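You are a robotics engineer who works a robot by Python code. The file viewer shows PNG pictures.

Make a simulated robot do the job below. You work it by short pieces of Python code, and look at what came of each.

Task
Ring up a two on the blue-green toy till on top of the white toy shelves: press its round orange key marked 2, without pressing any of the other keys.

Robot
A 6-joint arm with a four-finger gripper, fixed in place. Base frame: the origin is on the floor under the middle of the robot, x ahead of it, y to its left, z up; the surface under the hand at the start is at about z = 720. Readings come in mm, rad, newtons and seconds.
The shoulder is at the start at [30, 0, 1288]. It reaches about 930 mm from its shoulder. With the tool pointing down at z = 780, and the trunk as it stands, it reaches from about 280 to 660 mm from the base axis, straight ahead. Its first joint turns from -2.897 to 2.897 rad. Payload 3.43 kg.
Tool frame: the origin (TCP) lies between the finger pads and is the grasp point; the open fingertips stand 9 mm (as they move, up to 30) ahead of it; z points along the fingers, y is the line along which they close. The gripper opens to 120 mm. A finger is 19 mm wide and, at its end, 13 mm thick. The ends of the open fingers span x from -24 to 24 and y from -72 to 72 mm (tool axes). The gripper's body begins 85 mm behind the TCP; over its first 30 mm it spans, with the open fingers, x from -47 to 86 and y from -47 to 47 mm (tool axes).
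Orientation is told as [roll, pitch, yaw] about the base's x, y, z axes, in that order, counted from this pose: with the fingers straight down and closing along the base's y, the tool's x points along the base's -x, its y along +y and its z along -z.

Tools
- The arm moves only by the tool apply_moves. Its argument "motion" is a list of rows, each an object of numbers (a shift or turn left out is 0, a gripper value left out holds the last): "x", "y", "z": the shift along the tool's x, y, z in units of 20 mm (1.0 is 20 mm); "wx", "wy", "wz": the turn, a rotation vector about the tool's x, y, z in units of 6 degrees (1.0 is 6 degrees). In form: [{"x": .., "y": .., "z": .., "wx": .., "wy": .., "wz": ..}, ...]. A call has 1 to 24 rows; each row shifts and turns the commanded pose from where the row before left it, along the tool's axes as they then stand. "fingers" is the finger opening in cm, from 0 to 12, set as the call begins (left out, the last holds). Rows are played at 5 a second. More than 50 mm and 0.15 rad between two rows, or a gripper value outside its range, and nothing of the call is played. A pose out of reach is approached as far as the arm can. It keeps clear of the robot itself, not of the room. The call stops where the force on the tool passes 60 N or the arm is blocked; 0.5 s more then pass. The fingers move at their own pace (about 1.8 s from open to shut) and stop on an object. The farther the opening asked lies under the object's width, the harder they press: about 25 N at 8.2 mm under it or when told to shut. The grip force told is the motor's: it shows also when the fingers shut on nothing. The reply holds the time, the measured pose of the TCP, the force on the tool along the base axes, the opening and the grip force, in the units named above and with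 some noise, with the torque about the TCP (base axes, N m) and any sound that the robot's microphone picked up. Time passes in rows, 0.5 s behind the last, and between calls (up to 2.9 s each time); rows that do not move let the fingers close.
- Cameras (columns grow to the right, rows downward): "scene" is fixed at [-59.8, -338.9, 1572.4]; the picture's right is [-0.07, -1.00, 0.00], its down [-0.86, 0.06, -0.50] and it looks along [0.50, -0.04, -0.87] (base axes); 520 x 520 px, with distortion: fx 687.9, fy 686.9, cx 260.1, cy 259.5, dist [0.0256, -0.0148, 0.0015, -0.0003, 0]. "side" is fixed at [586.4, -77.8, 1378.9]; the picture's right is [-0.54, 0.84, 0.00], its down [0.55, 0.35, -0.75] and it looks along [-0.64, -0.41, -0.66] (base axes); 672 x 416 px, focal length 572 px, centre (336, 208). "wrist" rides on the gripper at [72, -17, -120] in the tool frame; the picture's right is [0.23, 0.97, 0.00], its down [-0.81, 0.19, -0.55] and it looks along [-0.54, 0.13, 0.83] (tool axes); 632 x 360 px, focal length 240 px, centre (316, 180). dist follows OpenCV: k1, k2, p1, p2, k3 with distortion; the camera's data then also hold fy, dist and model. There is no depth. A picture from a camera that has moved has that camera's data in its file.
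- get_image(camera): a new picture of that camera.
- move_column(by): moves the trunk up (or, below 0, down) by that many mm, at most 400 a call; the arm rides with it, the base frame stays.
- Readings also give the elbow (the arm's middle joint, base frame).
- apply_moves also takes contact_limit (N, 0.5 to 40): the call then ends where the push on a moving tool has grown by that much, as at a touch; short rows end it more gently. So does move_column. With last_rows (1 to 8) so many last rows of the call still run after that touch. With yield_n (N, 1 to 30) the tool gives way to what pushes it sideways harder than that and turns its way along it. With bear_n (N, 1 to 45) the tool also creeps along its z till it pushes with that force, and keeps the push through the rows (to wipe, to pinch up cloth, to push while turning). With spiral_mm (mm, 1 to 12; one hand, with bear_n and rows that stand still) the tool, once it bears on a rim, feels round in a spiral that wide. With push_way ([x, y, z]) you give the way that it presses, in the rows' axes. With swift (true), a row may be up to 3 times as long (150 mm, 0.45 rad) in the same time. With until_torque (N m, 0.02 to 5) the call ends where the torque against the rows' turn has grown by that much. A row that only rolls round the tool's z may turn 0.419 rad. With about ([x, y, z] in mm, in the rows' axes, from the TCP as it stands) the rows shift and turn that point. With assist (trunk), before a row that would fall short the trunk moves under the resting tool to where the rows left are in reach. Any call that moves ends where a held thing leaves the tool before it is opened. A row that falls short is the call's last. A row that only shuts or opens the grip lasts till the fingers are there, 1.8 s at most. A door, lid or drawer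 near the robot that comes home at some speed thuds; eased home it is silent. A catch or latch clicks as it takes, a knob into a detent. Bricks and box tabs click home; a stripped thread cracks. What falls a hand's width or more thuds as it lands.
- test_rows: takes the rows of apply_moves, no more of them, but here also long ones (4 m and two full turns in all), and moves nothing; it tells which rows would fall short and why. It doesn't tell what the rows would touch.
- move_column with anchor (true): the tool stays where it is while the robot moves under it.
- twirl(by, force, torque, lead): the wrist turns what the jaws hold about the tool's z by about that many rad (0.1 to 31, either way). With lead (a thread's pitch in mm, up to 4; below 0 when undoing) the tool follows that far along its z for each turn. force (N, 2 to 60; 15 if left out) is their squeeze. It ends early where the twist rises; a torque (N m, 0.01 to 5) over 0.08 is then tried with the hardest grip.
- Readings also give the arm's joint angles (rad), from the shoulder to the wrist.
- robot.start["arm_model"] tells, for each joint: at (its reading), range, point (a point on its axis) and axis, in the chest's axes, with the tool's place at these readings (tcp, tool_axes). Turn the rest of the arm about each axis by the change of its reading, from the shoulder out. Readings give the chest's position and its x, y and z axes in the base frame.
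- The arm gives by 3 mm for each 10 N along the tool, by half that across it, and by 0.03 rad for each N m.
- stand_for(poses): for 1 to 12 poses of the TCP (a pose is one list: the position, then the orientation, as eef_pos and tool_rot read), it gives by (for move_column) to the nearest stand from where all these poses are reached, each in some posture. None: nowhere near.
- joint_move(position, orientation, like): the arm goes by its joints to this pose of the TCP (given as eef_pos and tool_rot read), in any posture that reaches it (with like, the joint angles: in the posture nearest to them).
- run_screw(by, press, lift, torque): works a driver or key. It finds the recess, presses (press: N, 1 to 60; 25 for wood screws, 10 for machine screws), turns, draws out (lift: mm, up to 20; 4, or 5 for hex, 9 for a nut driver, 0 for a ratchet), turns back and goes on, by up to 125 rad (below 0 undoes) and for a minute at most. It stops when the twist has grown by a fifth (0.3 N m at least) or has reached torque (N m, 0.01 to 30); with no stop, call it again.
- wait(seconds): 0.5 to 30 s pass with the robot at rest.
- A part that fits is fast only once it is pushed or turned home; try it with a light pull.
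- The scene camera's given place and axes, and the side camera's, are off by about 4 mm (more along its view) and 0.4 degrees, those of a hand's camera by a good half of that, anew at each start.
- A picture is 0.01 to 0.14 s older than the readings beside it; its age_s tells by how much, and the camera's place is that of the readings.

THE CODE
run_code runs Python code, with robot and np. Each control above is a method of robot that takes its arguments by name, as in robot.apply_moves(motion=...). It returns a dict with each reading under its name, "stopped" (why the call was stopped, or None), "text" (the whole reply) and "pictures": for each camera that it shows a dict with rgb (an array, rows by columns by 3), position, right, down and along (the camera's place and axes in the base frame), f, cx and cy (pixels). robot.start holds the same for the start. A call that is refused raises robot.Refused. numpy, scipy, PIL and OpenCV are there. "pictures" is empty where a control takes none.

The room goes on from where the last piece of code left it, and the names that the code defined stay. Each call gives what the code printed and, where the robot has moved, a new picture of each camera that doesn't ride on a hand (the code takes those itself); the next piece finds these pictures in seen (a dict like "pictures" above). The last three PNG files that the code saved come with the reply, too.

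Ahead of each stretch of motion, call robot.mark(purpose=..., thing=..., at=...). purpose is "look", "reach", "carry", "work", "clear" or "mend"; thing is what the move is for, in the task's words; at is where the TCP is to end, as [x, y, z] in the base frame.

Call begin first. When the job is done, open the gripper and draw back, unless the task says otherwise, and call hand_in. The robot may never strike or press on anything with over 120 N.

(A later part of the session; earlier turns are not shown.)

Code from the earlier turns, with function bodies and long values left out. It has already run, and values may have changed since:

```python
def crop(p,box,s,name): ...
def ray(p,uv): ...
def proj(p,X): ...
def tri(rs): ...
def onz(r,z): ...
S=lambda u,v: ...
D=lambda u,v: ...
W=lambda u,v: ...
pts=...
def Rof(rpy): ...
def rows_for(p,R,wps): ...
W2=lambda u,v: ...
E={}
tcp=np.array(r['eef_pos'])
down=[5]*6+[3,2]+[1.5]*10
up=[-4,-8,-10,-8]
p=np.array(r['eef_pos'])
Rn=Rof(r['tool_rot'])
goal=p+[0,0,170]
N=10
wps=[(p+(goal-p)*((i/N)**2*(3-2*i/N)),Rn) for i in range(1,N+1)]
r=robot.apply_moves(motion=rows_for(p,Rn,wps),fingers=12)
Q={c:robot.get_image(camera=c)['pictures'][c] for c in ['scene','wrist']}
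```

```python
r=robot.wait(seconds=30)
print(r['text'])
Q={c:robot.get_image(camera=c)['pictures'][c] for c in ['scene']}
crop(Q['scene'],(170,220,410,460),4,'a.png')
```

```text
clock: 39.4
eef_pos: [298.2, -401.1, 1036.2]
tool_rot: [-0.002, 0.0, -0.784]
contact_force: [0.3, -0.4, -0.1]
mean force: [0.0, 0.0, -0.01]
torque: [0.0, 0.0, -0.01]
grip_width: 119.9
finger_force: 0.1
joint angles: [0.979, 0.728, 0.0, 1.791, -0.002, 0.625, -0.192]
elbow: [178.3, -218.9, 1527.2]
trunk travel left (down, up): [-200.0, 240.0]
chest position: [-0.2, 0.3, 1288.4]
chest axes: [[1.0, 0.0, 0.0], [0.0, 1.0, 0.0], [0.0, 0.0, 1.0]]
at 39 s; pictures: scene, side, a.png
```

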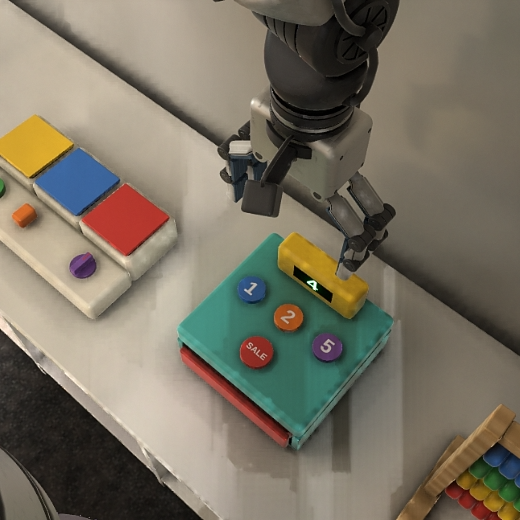

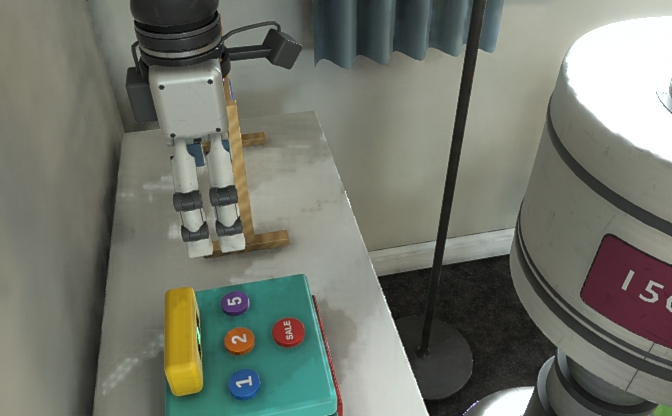

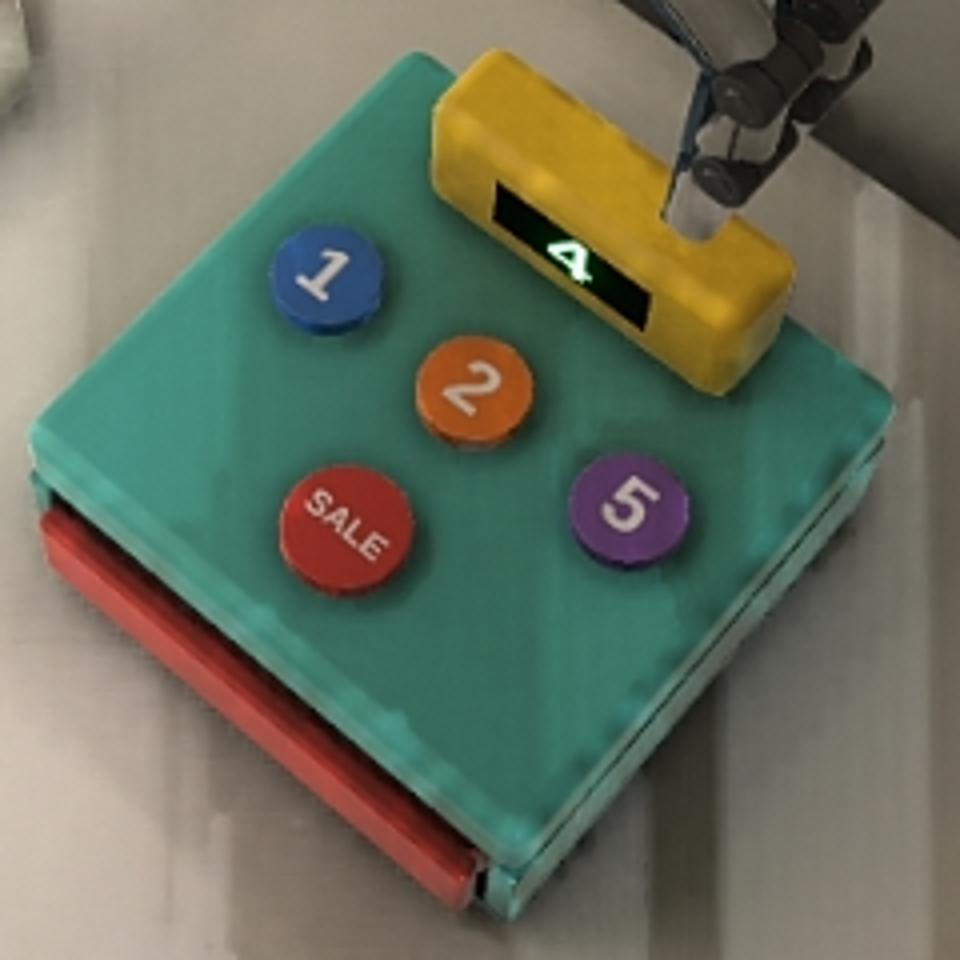

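Request:
hand_in()

```text
Handed in.
```

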